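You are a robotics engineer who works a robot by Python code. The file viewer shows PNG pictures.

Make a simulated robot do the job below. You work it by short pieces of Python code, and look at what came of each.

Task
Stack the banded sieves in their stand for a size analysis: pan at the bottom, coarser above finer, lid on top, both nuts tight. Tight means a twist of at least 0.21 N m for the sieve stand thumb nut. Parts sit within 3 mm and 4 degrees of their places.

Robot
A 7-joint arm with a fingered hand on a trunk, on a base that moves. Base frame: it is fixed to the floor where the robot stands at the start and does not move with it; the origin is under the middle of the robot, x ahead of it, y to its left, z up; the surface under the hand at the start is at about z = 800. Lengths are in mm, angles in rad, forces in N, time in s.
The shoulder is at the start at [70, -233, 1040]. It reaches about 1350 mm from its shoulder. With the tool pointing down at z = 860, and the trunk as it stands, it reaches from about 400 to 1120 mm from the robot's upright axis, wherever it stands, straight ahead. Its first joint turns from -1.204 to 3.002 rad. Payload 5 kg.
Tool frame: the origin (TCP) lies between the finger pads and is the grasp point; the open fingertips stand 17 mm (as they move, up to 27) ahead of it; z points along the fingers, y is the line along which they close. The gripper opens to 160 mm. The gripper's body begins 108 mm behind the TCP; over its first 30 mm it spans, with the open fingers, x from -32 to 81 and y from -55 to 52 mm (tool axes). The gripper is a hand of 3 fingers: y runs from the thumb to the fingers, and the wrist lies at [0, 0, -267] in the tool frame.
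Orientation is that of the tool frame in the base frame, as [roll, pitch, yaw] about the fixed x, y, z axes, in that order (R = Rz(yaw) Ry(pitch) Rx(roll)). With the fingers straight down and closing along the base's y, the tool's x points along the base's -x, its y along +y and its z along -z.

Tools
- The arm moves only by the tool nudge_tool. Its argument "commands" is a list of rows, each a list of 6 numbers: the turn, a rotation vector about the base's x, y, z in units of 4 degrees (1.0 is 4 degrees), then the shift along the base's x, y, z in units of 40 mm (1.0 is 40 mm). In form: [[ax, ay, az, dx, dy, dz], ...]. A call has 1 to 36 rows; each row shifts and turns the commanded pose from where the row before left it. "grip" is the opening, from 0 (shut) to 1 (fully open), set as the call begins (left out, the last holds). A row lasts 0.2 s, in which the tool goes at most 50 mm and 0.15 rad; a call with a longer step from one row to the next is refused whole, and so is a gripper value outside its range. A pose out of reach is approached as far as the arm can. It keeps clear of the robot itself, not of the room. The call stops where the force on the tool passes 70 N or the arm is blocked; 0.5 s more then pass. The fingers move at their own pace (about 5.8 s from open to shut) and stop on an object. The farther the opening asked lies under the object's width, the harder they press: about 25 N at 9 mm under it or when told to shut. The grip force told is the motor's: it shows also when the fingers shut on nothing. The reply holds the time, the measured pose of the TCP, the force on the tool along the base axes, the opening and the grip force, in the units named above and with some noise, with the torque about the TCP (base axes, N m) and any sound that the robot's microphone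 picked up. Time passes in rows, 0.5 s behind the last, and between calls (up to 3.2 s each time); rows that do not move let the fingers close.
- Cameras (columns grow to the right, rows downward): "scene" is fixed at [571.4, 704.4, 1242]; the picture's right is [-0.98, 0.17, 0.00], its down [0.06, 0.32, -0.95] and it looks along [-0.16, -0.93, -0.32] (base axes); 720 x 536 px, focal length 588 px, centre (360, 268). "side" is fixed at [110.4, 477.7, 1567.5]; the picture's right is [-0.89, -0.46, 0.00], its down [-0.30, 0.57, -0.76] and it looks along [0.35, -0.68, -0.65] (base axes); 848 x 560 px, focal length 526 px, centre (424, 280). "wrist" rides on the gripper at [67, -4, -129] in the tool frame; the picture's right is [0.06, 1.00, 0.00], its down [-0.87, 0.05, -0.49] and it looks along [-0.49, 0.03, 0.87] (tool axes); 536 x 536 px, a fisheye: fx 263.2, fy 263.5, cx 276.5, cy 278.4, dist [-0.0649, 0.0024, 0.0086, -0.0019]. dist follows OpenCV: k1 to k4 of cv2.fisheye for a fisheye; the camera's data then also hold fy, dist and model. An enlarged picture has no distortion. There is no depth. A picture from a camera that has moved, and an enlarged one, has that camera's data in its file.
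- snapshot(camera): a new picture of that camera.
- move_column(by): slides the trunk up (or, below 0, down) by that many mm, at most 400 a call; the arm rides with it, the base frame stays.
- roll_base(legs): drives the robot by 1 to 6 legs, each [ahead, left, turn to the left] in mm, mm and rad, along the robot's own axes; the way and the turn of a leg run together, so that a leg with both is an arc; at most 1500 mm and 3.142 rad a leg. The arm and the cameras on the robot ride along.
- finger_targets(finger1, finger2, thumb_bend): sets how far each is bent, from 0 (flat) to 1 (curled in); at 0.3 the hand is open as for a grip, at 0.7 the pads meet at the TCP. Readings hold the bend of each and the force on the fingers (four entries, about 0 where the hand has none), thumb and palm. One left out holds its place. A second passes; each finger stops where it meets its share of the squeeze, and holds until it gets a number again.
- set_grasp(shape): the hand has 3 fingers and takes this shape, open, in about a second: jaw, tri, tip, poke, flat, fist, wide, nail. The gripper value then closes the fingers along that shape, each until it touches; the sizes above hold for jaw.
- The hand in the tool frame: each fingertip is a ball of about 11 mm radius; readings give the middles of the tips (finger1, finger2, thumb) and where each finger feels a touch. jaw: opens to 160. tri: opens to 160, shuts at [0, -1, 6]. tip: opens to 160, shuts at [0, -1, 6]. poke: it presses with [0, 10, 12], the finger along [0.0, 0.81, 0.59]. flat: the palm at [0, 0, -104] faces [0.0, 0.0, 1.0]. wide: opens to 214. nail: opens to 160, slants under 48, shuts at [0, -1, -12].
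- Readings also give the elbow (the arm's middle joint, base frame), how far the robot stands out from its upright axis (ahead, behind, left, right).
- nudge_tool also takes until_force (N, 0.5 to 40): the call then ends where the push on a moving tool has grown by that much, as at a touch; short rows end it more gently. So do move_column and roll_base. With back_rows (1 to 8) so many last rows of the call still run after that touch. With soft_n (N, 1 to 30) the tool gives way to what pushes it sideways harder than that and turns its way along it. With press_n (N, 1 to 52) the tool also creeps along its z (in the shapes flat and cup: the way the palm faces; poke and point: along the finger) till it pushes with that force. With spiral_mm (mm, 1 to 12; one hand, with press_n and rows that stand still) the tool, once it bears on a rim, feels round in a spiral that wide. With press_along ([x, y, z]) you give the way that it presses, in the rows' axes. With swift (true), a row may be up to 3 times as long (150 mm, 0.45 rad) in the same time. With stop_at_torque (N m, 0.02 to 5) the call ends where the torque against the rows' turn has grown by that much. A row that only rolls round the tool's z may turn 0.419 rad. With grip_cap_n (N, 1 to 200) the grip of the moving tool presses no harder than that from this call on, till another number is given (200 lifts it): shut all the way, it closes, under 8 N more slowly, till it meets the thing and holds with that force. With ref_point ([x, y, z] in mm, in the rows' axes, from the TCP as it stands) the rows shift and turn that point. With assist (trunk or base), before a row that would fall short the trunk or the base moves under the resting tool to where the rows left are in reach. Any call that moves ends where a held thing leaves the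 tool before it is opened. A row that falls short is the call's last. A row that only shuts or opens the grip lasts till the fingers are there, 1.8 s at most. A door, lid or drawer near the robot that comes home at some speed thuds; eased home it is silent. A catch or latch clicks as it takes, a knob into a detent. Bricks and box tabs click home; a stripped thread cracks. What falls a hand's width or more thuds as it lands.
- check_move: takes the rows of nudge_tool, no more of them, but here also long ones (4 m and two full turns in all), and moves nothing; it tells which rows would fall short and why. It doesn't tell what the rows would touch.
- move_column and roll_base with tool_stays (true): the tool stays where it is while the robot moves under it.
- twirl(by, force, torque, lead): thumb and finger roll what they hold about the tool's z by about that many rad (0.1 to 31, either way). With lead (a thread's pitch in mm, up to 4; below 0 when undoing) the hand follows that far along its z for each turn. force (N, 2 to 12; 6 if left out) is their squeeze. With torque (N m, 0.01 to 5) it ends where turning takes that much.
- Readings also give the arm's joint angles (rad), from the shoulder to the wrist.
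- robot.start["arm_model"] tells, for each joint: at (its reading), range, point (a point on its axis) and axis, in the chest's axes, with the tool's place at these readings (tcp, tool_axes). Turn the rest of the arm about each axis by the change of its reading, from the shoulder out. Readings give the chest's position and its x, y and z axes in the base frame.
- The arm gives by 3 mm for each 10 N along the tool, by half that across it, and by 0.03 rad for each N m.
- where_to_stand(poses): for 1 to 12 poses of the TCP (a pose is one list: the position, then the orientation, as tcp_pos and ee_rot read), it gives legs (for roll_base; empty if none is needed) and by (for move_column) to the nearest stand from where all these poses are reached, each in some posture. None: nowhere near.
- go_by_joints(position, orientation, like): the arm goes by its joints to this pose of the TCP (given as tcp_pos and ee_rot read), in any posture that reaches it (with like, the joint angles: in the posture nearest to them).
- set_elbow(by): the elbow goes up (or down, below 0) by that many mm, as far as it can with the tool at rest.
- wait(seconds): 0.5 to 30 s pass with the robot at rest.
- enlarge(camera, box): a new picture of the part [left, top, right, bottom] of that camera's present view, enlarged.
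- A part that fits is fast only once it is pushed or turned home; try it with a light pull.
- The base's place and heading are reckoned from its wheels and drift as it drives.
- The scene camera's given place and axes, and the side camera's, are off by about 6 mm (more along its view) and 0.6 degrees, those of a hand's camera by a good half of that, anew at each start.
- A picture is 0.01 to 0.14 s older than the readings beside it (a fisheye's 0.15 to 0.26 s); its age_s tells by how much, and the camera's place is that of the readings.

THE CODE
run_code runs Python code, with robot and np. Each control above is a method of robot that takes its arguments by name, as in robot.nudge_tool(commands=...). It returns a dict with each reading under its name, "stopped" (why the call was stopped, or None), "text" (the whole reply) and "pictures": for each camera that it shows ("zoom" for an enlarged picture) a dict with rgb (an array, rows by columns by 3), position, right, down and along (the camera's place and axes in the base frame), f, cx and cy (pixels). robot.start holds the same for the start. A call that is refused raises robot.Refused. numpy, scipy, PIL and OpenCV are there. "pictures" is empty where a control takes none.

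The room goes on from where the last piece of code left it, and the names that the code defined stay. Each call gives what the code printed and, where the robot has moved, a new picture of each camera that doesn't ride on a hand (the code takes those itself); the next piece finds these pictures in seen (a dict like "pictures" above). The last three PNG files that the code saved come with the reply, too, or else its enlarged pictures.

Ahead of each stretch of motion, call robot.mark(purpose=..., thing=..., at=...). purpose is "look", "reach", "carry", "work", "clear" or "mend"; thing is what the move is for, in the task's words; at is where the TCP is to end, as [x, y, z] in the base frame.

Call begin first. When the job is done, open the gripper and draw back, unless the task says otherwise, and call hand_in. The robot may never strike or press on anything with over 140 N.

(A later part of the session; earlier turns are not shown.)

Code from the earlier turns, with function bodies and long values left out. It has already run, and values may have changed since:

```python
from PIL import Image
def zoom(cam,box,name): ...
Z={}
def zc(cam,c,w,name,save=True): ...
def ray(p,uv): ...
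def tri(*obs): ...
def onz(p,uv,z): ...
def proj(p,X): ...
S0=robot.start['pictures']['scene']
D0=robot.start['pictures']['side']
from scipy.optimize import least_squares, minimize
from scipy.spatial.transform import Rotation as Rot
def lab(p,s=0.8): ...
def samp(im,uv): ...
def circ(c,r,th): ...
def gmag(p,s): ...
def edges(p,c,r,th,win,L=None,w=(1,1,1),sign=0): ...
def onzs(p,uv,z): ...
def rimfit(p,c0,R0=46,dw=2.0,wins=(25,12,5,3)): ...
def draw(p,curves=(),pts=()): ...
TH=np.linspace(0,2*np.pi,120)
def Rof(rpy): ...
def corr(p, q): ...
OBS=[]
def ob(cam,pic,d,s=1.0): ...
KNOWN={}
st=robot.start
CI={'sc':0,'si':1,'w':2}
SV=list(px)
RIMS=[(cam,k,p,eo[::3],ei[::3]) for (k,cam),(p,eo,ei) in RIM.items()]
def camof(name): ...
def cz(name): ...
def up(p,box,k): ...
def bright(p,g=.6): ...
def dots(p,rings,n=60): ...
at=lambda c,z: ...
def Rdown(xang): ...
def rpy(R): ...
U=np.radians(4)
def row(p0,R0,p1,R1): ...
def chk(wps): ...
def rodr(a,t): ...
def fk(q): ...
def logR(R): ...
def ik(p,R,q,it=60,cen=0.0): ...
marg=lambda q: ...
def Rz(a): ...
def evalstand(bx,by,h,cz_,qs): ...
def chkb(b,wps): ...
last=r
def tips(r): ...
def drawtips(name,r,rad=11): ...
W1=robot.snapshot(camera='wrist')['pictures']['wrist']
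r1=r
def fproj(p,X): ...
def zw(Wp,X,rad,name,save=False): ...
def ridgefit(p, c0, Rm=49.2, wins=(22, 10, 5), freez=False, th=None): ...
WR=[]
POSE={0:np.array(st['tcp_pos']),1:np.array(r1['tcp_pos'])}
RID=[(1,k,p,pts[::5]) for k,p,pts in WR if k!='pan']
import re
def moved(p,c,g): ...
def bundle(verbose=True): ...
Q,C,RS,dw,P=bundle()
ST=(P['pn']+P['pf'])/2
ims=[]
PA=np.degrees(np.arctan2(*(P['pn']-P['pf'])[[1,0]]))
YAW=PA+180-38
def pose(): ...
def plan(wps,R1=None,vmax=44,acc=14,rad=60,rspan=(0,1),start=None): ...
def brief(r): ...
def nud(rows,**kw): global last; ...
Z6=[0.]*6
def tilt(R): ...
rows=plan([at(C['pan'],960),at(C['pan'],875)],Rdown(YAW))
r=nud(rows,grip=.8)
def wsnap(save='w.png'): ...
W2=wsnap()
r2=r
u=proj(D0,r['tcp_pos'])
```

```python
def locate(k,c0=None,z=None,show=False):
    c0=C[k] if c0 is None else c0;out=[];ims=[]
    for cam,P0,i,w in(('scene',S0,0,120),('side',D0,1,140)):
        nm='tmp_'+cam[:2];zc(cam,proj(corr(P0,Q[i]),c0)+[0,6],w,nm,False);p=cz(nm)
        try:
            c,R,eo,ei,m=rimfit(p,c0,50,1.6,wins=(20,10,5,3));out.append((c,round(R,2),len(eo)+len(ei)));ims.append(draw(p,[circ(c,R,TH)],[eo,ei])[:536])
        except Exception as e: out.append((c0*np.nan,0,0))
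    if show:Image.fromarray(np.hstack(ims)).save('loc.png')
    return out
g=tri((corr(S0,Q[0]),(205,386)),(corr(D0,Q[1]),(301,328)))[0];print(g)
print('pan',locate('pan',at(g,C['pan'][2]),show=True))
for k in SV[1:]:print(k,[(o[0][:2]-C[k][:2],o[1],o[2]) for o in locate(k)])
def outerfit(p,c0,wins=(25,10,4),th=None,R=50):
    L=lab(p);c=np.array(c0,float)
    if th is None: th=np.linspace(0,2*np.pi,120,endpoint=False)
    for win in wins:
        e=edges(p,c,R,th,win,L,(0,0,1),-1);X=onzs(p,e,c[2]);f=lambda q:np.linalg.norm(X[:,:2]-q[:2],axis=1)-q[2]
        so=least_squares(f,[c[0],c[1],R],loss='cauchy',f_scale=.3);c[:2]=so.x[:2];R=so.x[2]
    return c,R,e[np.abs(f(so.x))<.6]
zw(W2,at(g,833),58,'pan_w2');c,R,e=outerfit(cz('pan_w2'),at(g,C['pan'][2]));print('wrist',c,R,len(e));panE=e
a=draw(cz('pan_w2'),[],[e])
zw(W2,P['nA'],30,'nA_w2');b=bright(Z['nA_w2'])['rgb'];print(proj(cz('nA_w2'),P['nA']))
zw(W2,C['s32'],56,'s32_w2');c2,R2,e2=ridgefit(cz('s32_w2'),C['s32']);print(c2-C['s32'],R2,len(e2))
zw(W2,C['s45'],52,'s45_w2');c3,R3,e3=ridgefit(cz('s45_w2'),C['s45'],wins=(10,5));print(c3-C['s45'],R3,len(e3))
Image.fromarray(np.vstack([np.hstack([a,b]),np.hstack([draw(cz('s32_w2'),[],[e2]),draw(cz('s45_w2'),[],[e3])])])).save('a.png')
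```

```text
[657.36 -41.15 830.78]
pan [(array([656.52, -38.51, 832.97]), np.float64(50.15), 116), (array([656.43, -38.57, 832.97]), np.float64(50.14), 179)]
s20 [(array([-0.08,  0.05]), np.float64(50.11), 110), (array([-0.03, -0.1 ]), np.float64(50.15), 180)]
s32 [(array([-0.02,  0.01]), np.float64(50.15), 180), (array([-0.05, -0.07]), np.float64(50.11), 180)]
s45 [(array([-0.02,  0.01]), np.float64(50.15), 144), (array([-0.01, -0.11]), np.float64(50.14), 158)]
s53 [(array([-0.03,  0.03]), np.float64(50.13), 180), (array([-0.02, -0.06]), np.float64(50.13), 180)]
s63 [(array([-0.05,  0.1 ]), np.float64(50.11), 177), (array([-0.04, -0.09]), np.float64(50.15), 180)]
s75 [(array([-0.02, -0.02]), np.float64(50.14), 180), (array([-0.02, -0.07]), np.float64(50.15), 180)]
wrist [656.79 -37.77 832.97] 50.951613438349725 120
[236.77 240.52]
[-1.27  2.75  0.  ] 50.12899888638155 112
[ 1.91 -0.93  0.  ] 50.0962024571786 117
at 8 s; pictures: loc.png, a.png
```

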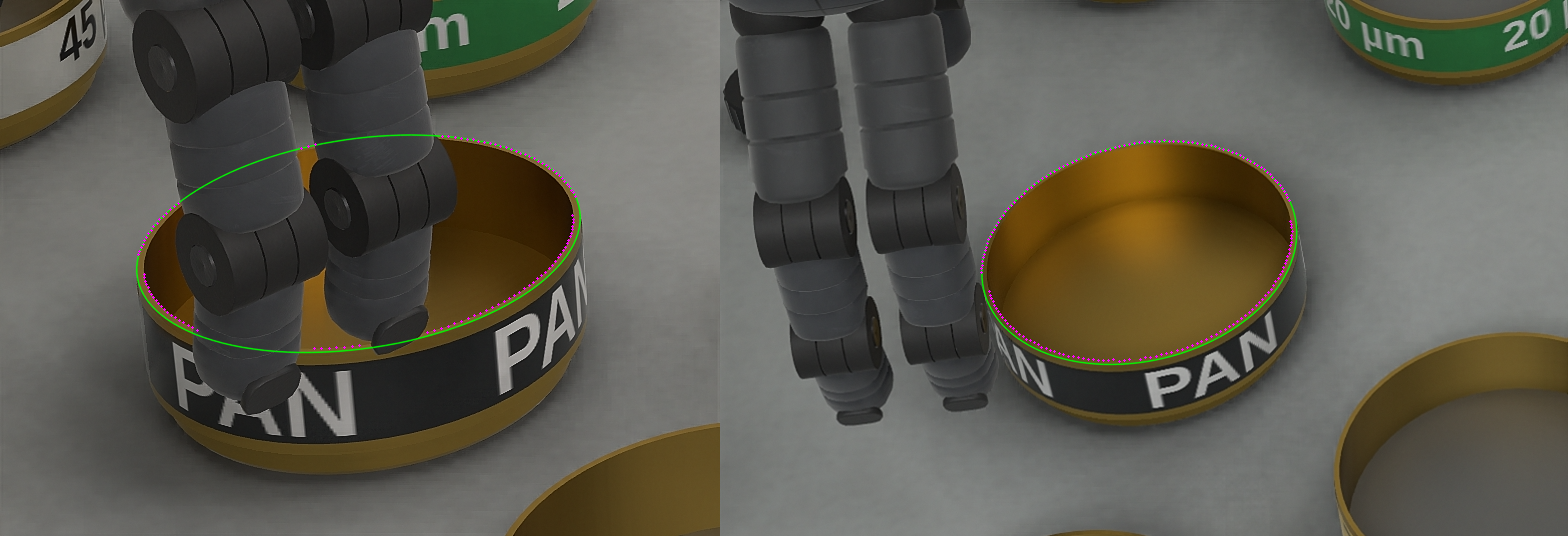

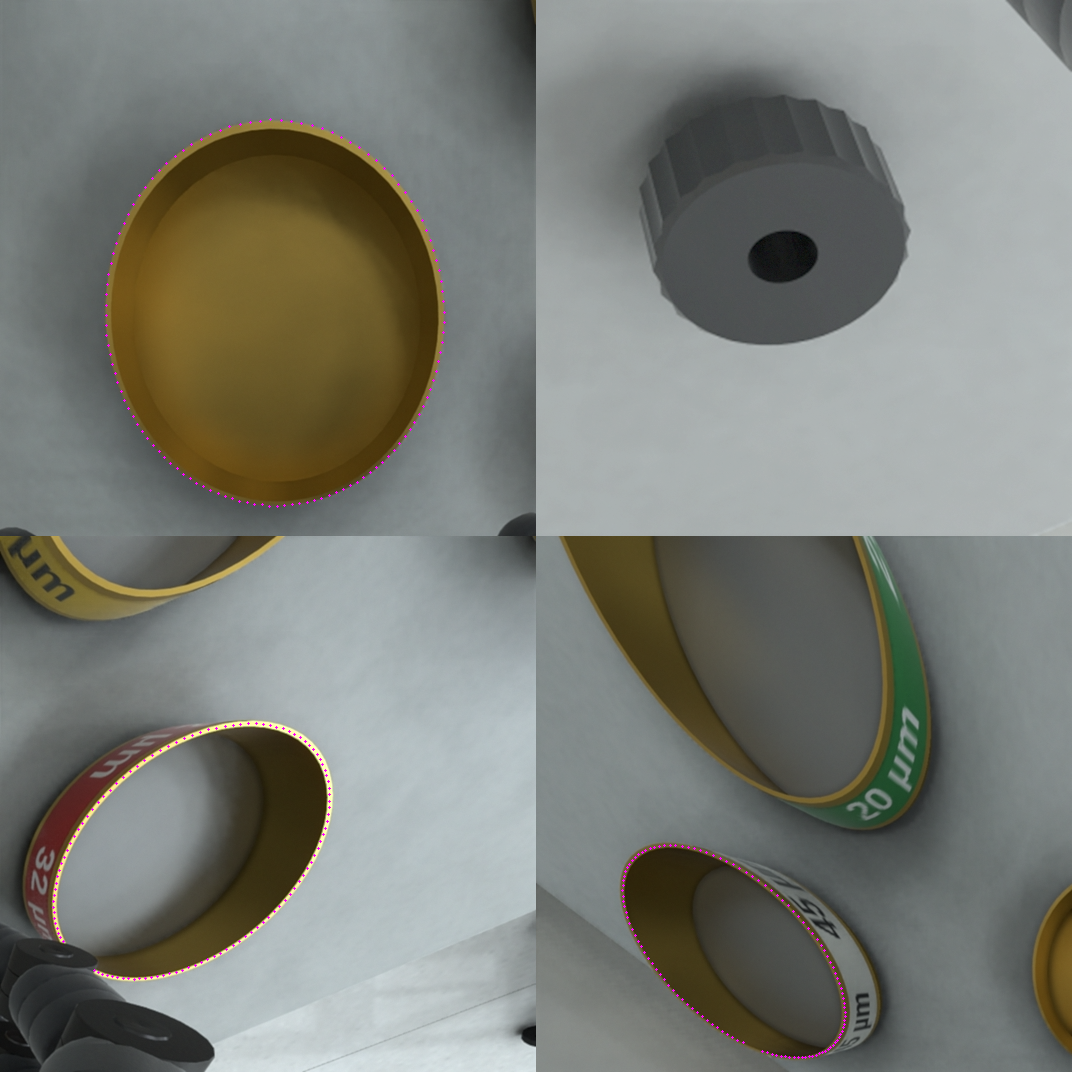

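```python
POSE[2]=np.array(r2['tcp_pos'])
for n,t in zip(('f1_2','f2_2','th_2'),tips(r2)):KNOWN[n]=t
ob('w','nA_w2',dict(nA=(783.5-536,256.5)),2)
ob('sc','hand_sc2',dict(f1_2=(557,378),f2_2=(462,423),th_2=(232,222)),2.5)
ob('si','hand_si2',dict(f1_2=(489,418),f2_2=(396,432)),2.5)
RID+=[(2,'s32',Z['s32_w2'],e2[::5]),(2,'s45',Z['s45_w2'],e3[::5])]
Q,C,RS,dw,P=bundle();ST=(P['pn']+P['pf'])/2;print('ST',ST)
o=locate('pan',at([656.5,-38.5],C['pan'][2]));print(o);PAN=(o[0][0]+o[1][0])/2
print(outerfit(cz('pan_w2'),PAN)[:2])
```

```text
hand_si0 th_0 [ 2.   -4.59]
ridge 1 s20 0.15 0.04
ridge 1 s32 0.09 0.04
ridge 1 s53 0.1 -0.12
ridge 1 s63 0.22 -0.26
ridge 1 s75 0.07 0.03
ridge 2 s32 0.12 0.13
ridge 2 s45 0.24 0.1
cost 32.65889595472139 R 49.89535758114718 dw 1.585756779520416 sd [0.52 0.69 0.72 0.87 0.49 0.62 0.77 0.98 0.61 0.77 1.16 1.21 0.49 0.66 0.63 0.12 0.11] wrist sd [0.6  0.5  0.42]
[  3.04  -3.81 -12.95] [ 0.44  0.03 -0.19]
[ 2.97  3.52 -2.78] [-0.14 -0.61 -0.1 ]
[ 3.04  1.28 -1.28] [-0.2  -0.14 -0.12]
pose 0 [ 4.82  6.82 -0.46] [-0.57 -0.67  4.97]
pose 1 [0.21 0.23 0.83] [ 0.28  0.81 -0.37]
pose 2 [-0.17 -0.32 -0.25] [ 0.37 -0.19 -0.51]
pan [701.97   4.41 834.75]
s20 [ 654.95 -217.56  834.75]
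s32 [571.73 104.88 834.75]
s45 [ 787.74 -198.24  834.75]
s53 [383.22  99.93 834.75]
s63 [ 561.48 -441.67  834.75]
s75 [505.63 -18.68 834.75]
b1 [ 443.44 -443.08  813.02]
b2 [ 314.96 -412.46  813.03]
b3 [ 483.23 -276.    813.02]
b4 [ 354.92 -245.48  813.02]
h1 [ 445.22 -138.5   814.64]
h2 [ 312.43 -109.96  814.63]
kn [ 378.67 -123.81  838.1 ]
nA [733.86 123.59 819.98]
nB [832.69 -52.42 819.97]
pf [ 383.41 -409.93 1024.46]
pn [ 414.86 -278.63 1024.47]
ST [ 399.14 -344.28 1024.47]
[(array([656.14, -37.26, 834.75]), np.float64(49.92), 120), (array([656.08, -37.34, 834.75]), np.float64(49.89), 175)]
(array([656.6 , -37.21, 834.75]), np.float64(50.11611285153763))
at 8 s; pictures: 120_zoom.png, 121_zoom.png
```

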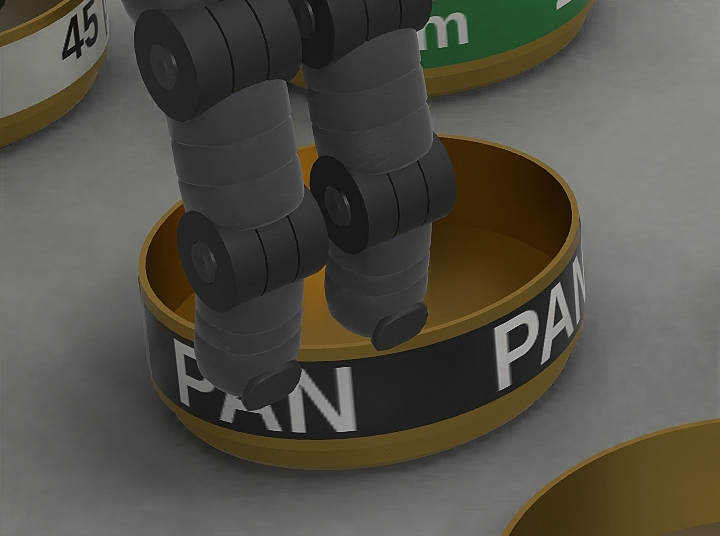

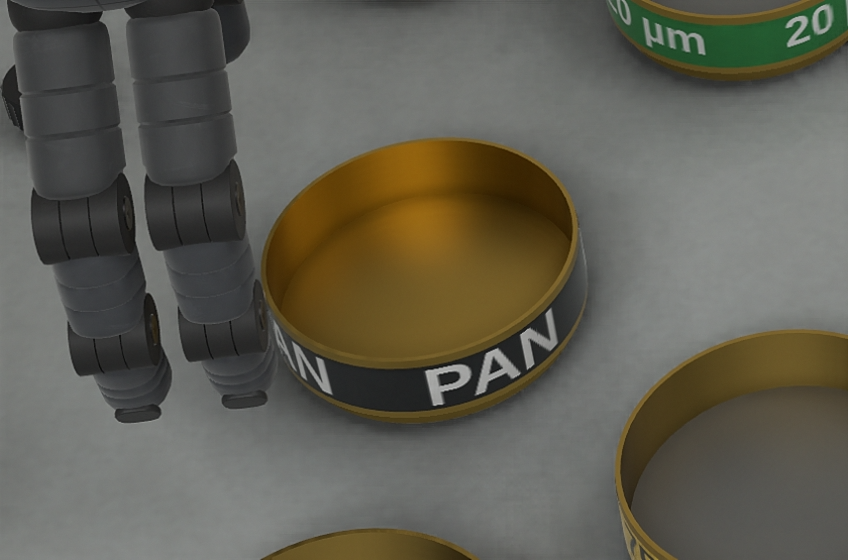

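```python
PAN=at([656.3,-37.3],C['pan'][2]);ZG=827.5
robot.mark(purpose='reach',thing='pan',at=list(at(PAN,ZG)))
rows=plan([at(PAN,873),at(PAN,ZG)],Rdown(YAW),vmax=25,acc=9,rad=20);print(len(rows))
r=nud(rows)
W3=wsnap();zw(W3,PAN,56,'pan_w3');print(outerfit(cz('pan_w3'),PAN)[:2])
```

```text
7
t: 9.7|tcp_pos: [656.9, -38.5, 828.2]|ee_rot: [-3.14, -0.002, -2.467]|force: [0.2, 0.1, -0.8]|torque: [-0.02, -0.01, 0.02]|finger_gap: 126.4|gripper_force: 0.0|finger forces: [0.0, 0.0, 0.0, 0.1, 0.0, 0.0]|fingertips: [[14.8, 73.5, 5.5], [-15.2, 74.5, 5.8], [-0.6, -75.3, 3.9]]|joint angles: [-0.541, 2.199, 0.101, 1.813, -0.932, 0.384, 0.469]|joints allow a turn about the tool's z of: [2.618, -3.665]
(array([656.04, -38.81, 834.75]), np.float64(49.05606664428396))
at 10 s; pictures: scene, side, w.png
```

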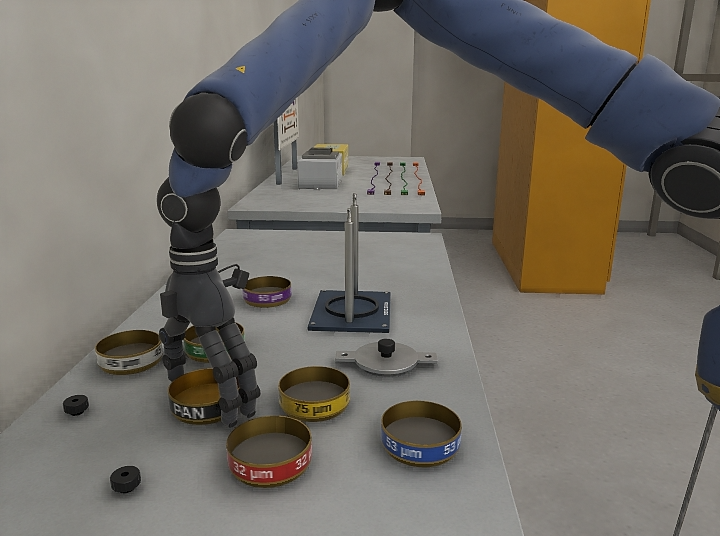

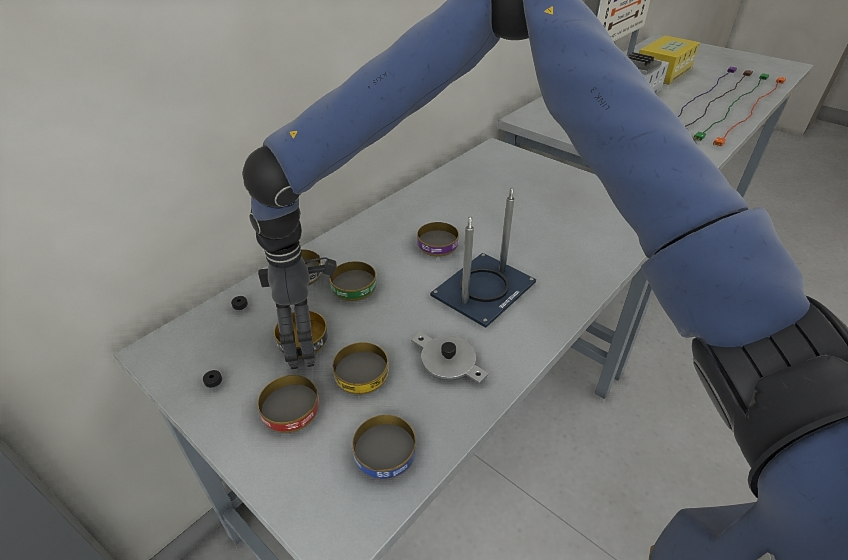

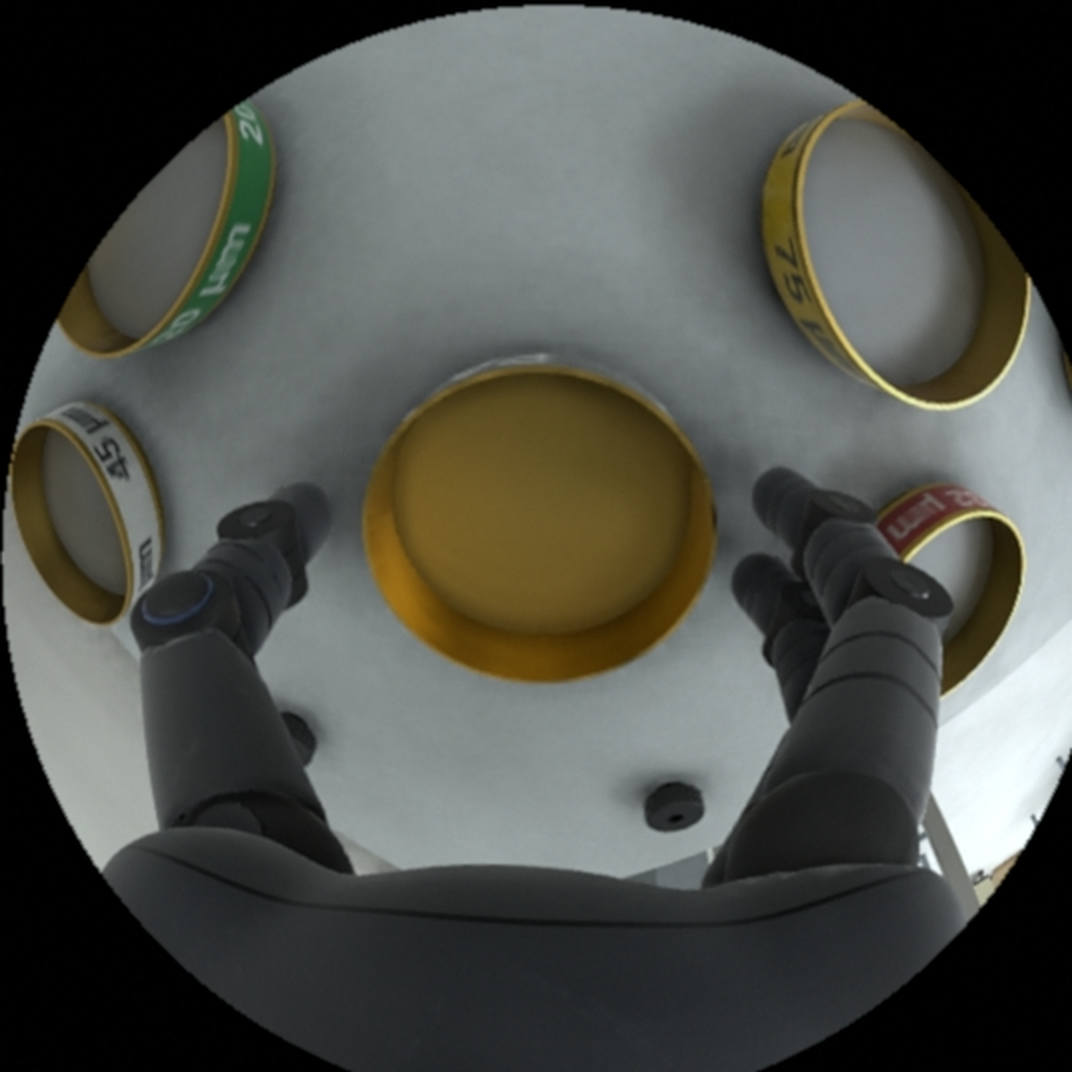

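```python
r=nud([Z6],grip=.55,grip_cap_n=15)
W=wsnap();zw(W,PAN,60,'tmp_w');c,R,e=outerfit(cz('tmp_w'),PAN);print(c,R,len(e))
Image.fromarray(draw(cz('tmp_w'),[],[e])).save('a.png')
print(locate('pan',PAN,show=True))
```

```text
t: 11.2|tcp_pos: [657.1, -38.5, 828.2]|ee_rot: [-3.138, 0.0, -2.467]|force: [-0.1, 0.6, -0.4]|mean force: [-0.02, 0.09, -0.03]|torque: [0.01, 0.03, -0.01]|finger_gap: 90.0|gripper_force: 10.1|finger forces: [6.7, 6.9, 0.0, 0.1, 13.3, 0.1]|fingertips: [[15.0, 52.2, 6.5], [-14.4, 54.0, 5.4], [-0.5, -59.8, 5.1]]|touch: [[12.9, 45.8, 6.4], [-14.2, 46.2, 6.2], [-0.7, -50.6, 4.8]]|joint angles: [-0.541, 2.199, 0.101, 1.813, -0.932, 0.382, 0.469]|joints allow a turn about the tool's z of: [2.618, -3.665]
[657.47 -40.51 834.75] 49.2546917486895 116
[(array([656.83, -38.41, 834.75]), np.float64(51.05), 62), (array([657.84, -39.4 , 834.75]), np.float64(49.91), 103)]
at 11 s; pictures: scene, side, w.png, a.png, loc.png
```

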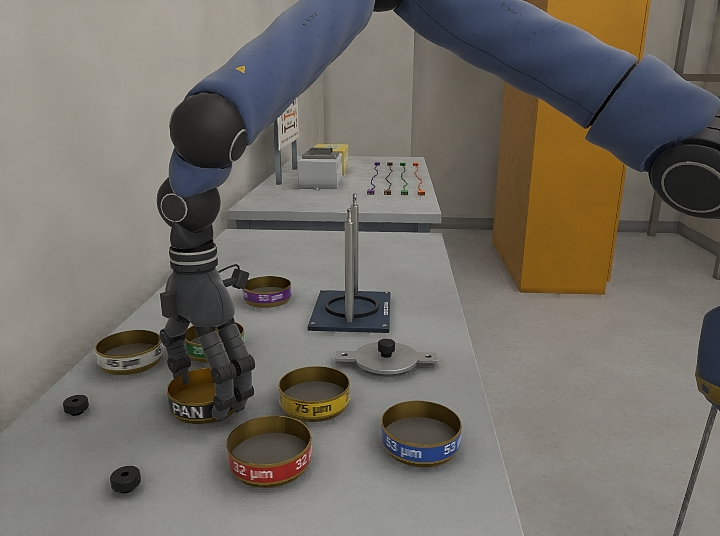

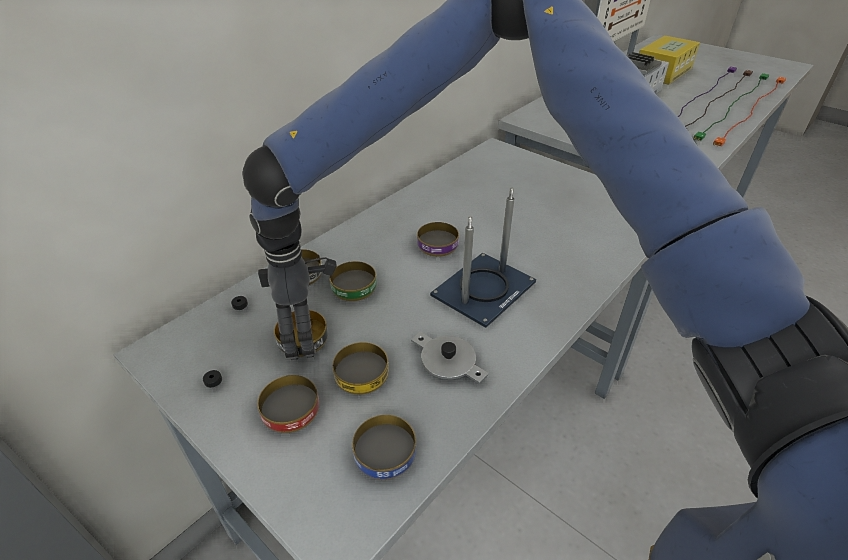

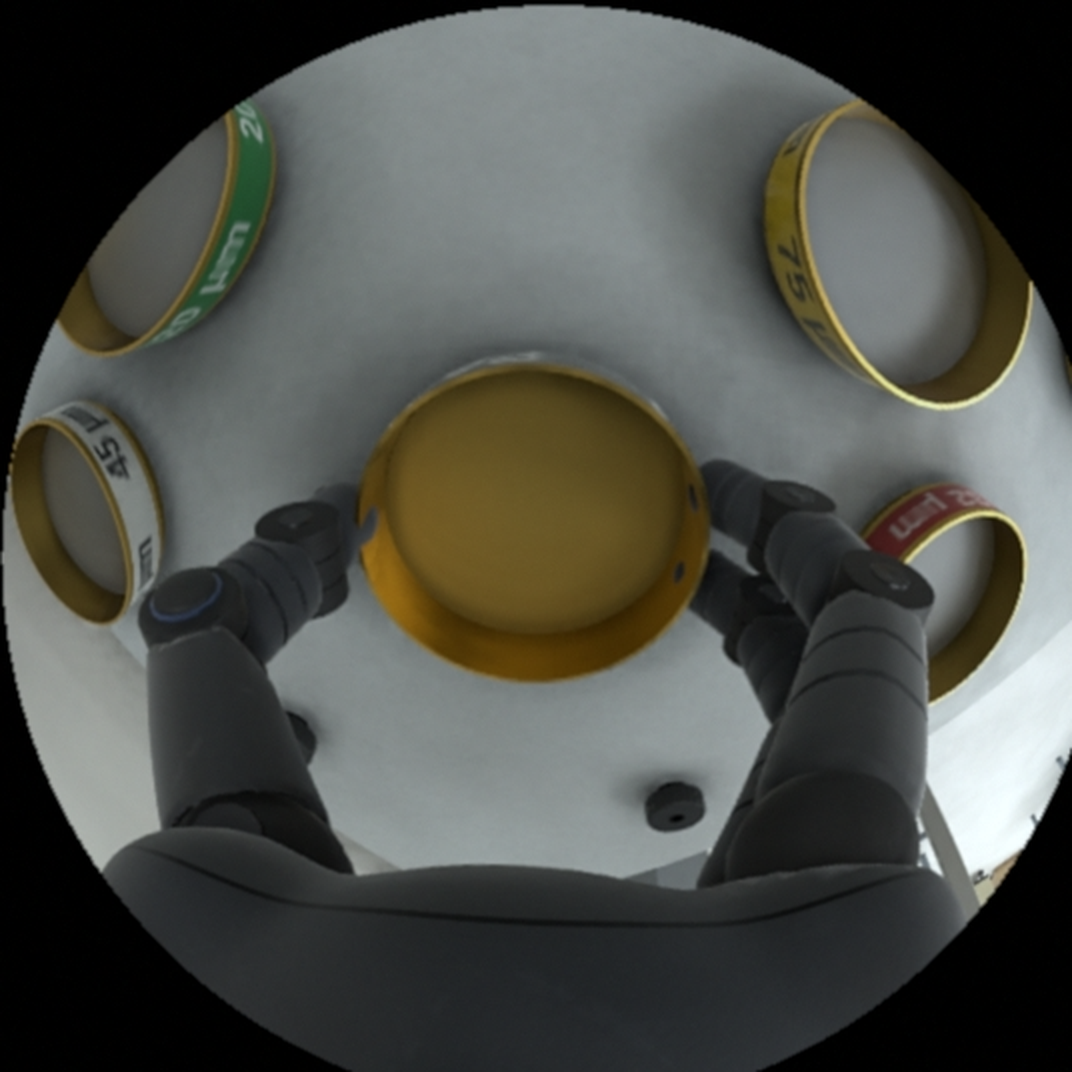

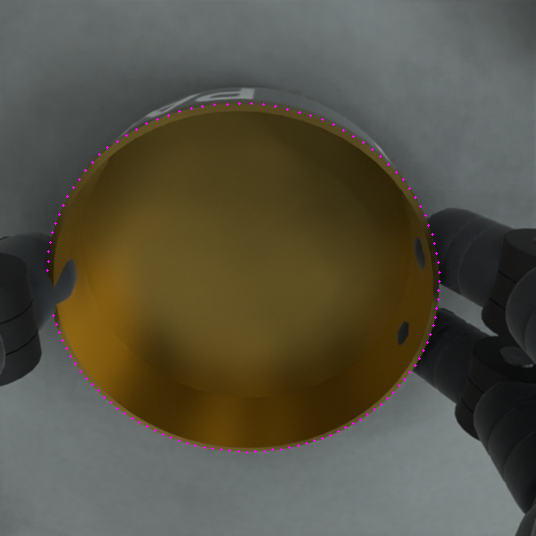

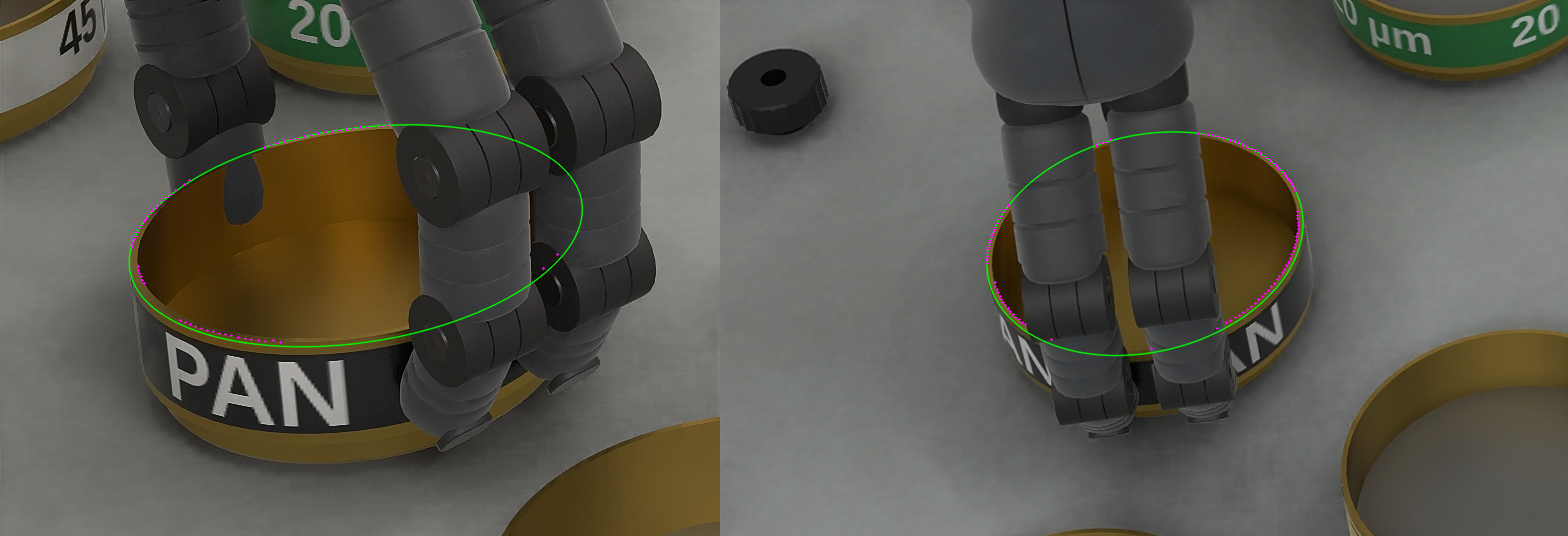

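```python
def over(c,d=130):
    v=np.array(c[:2])-ST[:2];return ST[:2]+v/np.linalg.norm(v)*min(d,np.linalg.norm(v))
robot.mark(purpose='carry',thing='pan',at=list(at(ST,838)))
p0,_=pose()
rows=plan([at(p0,915),at(over(p0),1082),at(ST,1082),at(ST,985)],Rdown(YAW),rad=[45,60,45],acc=11);print(len(rows),robot.check_move(commands=rows)['text'].split('\n')[0])
r=nud(rows+[Z6]);r4=r
W4=wsnap()
zc('scene',proj(S0,r['tcp_pos']),160,'hand_sc4',False);zc('side',proj(D0,r['tcp_pos']),160,'hand_si4',False)
Image.fromarray(np.hstack([drawtips('hand_sc4',r),drawtips('hand_si4',r)[:536]])).save('a.png')
```

```text
18 every row is in reach
t: 15.9|tcp_pos: [398.3, -342.3, 983.1]|ee_rot: [3.134, -0.004, -2.477]|force: [0.4, -0.1, -1.0]|torque: [0.0, -0.03, 0.02]|finger_gap: 90.4|gripper_force: 6.2|finger forces: [3.3, 3.4, 0.1, 0.0, 6.5, 0.1]|fingertips: [[15.0, 52.2, 6.5], [-14.4, 54.0, 5.4], [-0.4, -61.2, 4.8]]|touch: [[13.2, 45.9, 6.5], [-14.1, 46.3, 6.1], [-0.8, -51.7, 5.4]]|joint angles: [0.634, 2.358, -0.843, 2.126, -1.194, 0.489, -0.003]|joints allow a turn about the tool's z of: [2.967, -2.967]
hand_sc4 [472.47 328.37]
hand_sc4 [428.41 340.36]
hand_sc4 [248.55 288.18]
hand_si4 [524.11 356.19]
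hand_si4 [446.73 365.67]
hand_si4 [401.57 190.97]
at 16 s; pictures: scene, side, w.png, a.png
```

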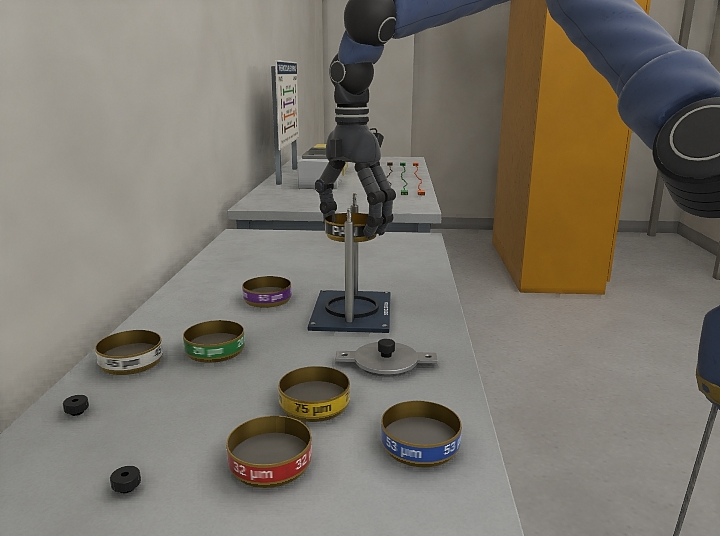

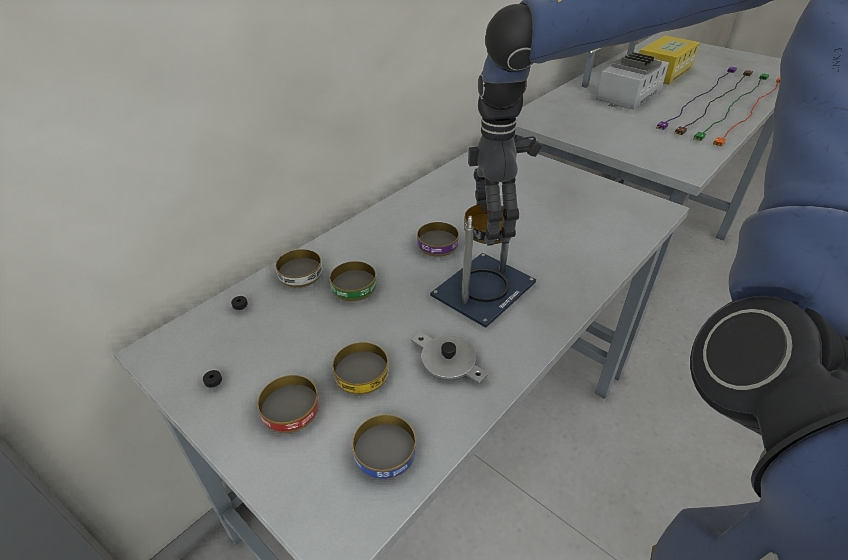

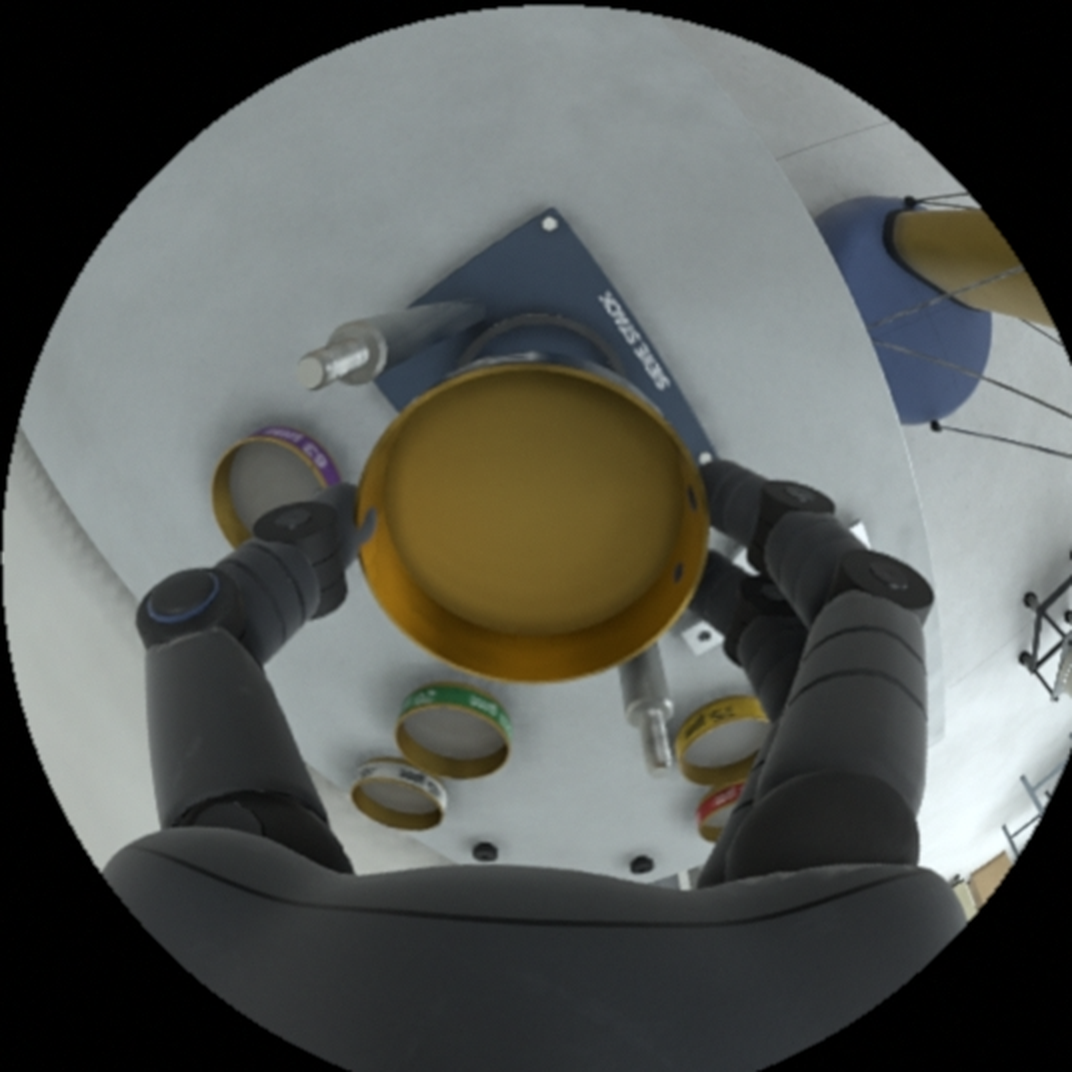

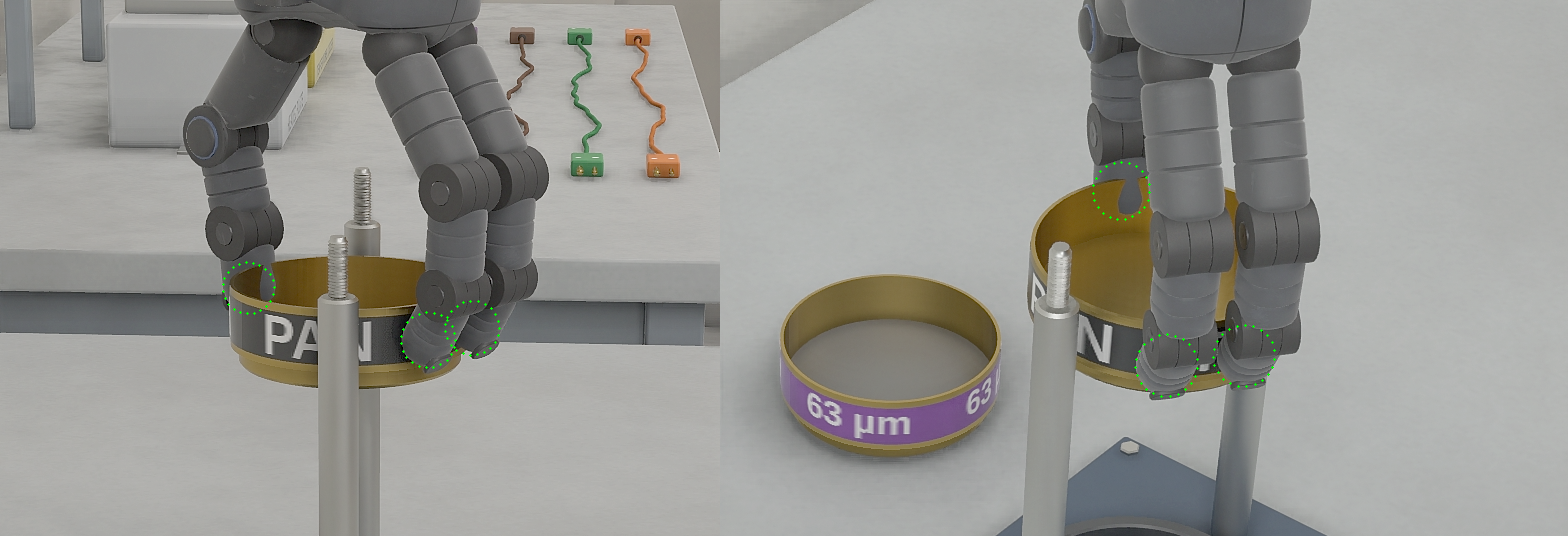

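```python
ims=[]
for n,rad in(('pf',14),('pn',14),('b2',22),('b4',22)):
    zw(W4,P[n],rad,n+'_w4');p=cz(n+'_w4');print(n,proj(p,P[n]));ims.append(dots(p,[(P[n],3 if n[0]=='p' else 5)],16))
Image.fromarray(np.vstack([np.hstack(ims[:2]),np.hstack(ims[2:])])).save('a.png')
def circle5(obs,c0,fixn=None):
    # obs: (picture, points, radius); fits centre and normal of one circle
    def f(q):
        n=np.array([q[3],q[4],1.]) if fixn is None else fixn;n=n/np.linalg.norm(n);r=[]
        for p,e,R in obs:
            d=p['along']+np.outer((e[:,0]-p['cx'])/p['f'],p['right'])+np.outer((e[:,1]-p['cy'])/p['f'],p['down'])
            X=p['position']+d*(((q[:3]-p['position'])@n)/(d@n))[:,None];r.append(np.linalg.norm(X-q[:3],axis=1)-R)
        return np.concatenate(r+[q[3:]*.01])
    s=least_squares(f,np.r_[c0,0,0],loss='cauchy',f_scale=.2)
    return s.x[:3],np.degrees(s.x[3:]),np.median(np.abs(s.fun))
p0,R0=pose();g=p0+[0,0,6.5]
zw(W4,g,58,'tmp_w');p=cz('tmp_w');c,R,e=outerfit(p,g);print(c,R,len(e));c5=circle5([(p,e,50)],c);print(c5,'in tool',R0.T@(c5[0]-p0),'tool tilt',-tilt(R0))
Image.fromarray(draw(p,[],[e])).save('b.png')
```

```text
pf [264.68 290.13]
pn [209.91 223.3 ]
b2 [250.56 274.03]
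b4 [249.37 267.73]
[ 400.09 -343.85  989.6 ] 50.09920058938181 116
(array([ 400.07, -344.05,  989.64]), array([-0.03, -0.54]), np.float64(0.054570106515608785)) in tool [-0.29 -2.42 -6.56] tool tilt [ 0.45 -0.2 ]
at 16 s; pictures: a.png, b.png
```

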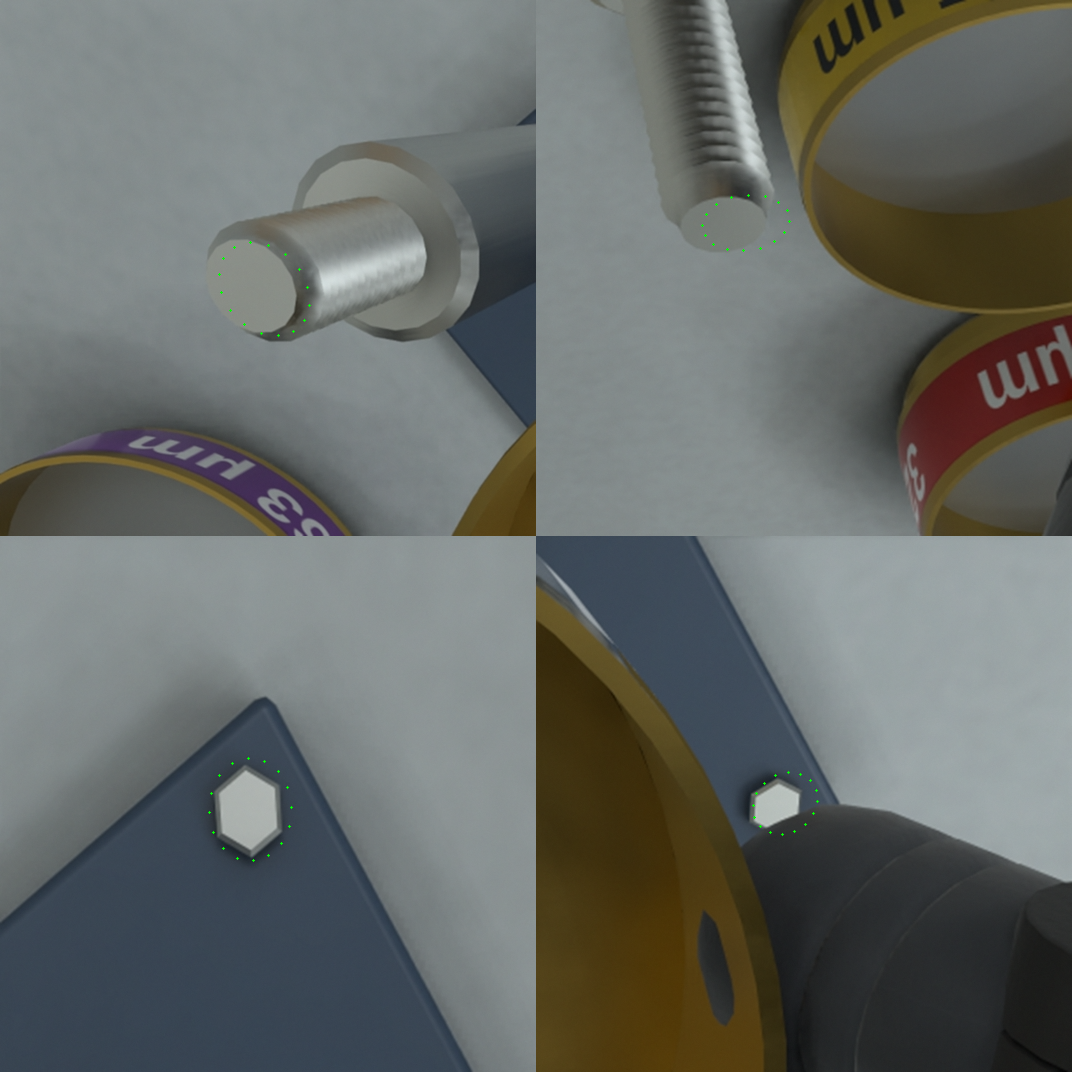

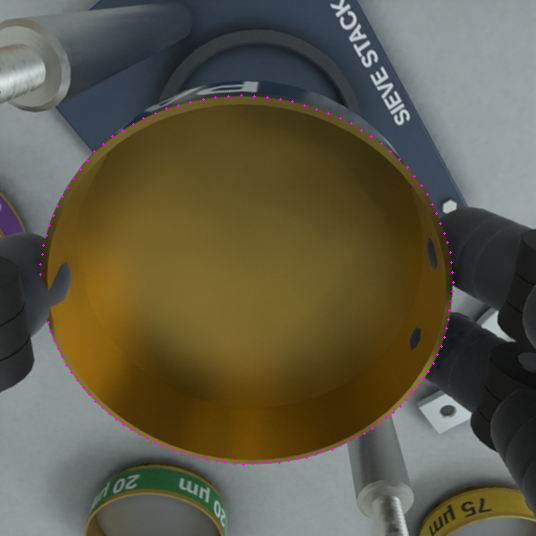

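```python
POSE[4]=np.array(r4['tcp_pos'])
ob('w','pf_w4',dict(pf=(252,286)),2);ob('w','pn_w4',dict(pn=(723.5-536,224.5)),2);ob('w','b2_w4',dict(b2=(248.5,811-536)),1.5);ob('w','b4_w4',dict(b4=(776-536,805-536)),1.5)
Q,C,RS,dw,P=bundle();ST=(P['pn']+P['pf'])/2;print('ST',ST)
def held(fit=outerfit,save='b.png'):
    W=wsnap(None);p0,R0=pose();g=p0+R0@[0,-2,-6.5]
    zw(W,g,59,'tmp_w');p=cz('tmp_w');c,R,e=fit(p,g);c5=circle5([(p,e,50 if fit is outerfit else 49.15)],c)
    off=R0.T@(c5[0]-p0);print('held',c5,'n',len(e),'in tool',off)
    if save:Image.fromarray(draw(p,[],[e])).save(save)
    return off,c5[1]
off,tl=held(save=None)
Rg=Rdown(YAW);tg=at(ST,855.5)-Rg@off;print(tg)
r=nud(plan([tg],Rg,vmax=22,acc=8)+[Z6])
off,tl=held();wsnap()
zc('scene',[352,270],240,'a_sc',False);zc('side',[488,245],240,'a_si',False)
Image.fromarray(np.hstack([bright(Z['a_sc'])['rgb'],bright(Z['a_si'])['rgb'][:536]])).save('a.png')
```

```text
hand_si0 th_0 [ 2.9  -4.31]
ridge 1 s20 0.14 0.05
ridge 1 s32 0.09 0.03
ridge 1 s53 0.1 -0.13
ridge 1 s63 0.21 -0.27
ridge 1 s75 0.07 0.03
ridge 2 s32 0.12 0.12
ridge 2 s45 0.24 0.11
cost 35.84903045840445 R 49.91027365595095 dw 1.5852279548417134 sd [0.5  0.63 0.5  0.66 0.48 0.6  0.59 0.74 0.52 0.63 0.66 0.82 0.42 0.58 0.51 0.09 0.11] wrist sd [0.57 0.47 0.36]
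[  3.97  -3.85 -12.9 ] [ 0.44 -0.05 -0.22]
[ 3.88  3.22 -2.71] [-0.14 -0.68 -0.16]
[ 3.01  1.38 -1.28] [-0.2  -0.09 -0.24]
pose 0 [ 5.66  6.51 -0.45] [-0.48 -0.55  3.99]
pose 1 [0.29 0.02 0.84] [ 0.37  0.91 -1.07]
pose 2 [-0.06 -0.34 -0.34] [ 0.63 -0.12 -1.19]
pose 4 [-0.17  0.23  0.06] [-0.38 -0.34  3.11]
pan [702.15   4.5  834.66]
s20 [ 655.45 -217.61  834.66]
s32 [571.71 104.8  834.66]
s45 [ 788.25 -198.08  834.66]
s53 [383.16  99.56 834.66]
s63 [ 562.29 -441.94  834.66]
s75 [505.79 -18.9  834.66]
b1 [ 444.22 -443.58  812.9 ]
b2 [ 315.56 -412.87  812.92]
b3 [ 483.77 -276.38  812.9 ]
b4 [ 355.42 -246.19  812.88]
h1 [ 445.54 -138.88  814.52]
h2 [ 312.67 -110.53  814.51]
kn [ 378.94 -124.25  838.02]
nA [733.85 123.78 819.91]
nB [832.99 -52.13 819.9 ]
pf [ 384.05 -410.44 1024.45]
pn [ 415.46 -279.12 1024.46]
ST [ 399.75 -344.78 1024.45]
held (array([ 400.11, -343.92,  989.64]), array([-0.08, -0.56]), np.float64(0.05282661083225193)) n 116 in tool [-0.4  -2.34 -6.56]
[ 397.99 -343.19  848.94]
t: 18.1|tcp_pos: [398.4, -344.6, 850.5]|ee_rot: [-3.14, 0.008, -2.469]|force: [0.3, -0.4, -1.6]|torque: [-0.02, 0.01, 0.01]|finger_gap: 90.4|gripper_force: 7.1|finger forces: [3.3, 3.3, 0.1, 0.0, 6.5, 0.1]|fingertips: [[15.0, 52.2, 6.5], [-14.4, 54.0, 5.4], [-0.4, -61.2, 4.8]]|touch: [[13.7, 45.1, 6.1], [-15.2, 46.2, 5.7], [-1.7, -52.4, 5.4]]|joint angles: [0.668, 2.236, -1.066, 2.164, -1.052, 0.262, 0.03]|joints allow a turn about the tool's z of: [2.967, -3.142]
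held (array([ 399.6 , -345.49,  856.33]), array([-0.72, -0.77]), np.float64(0.052829100651610617)) n 116 in tool [-0.43 -1.45 -5.83]
at 18 s; pictures: scene, side, b.png, w.png, a.png
```

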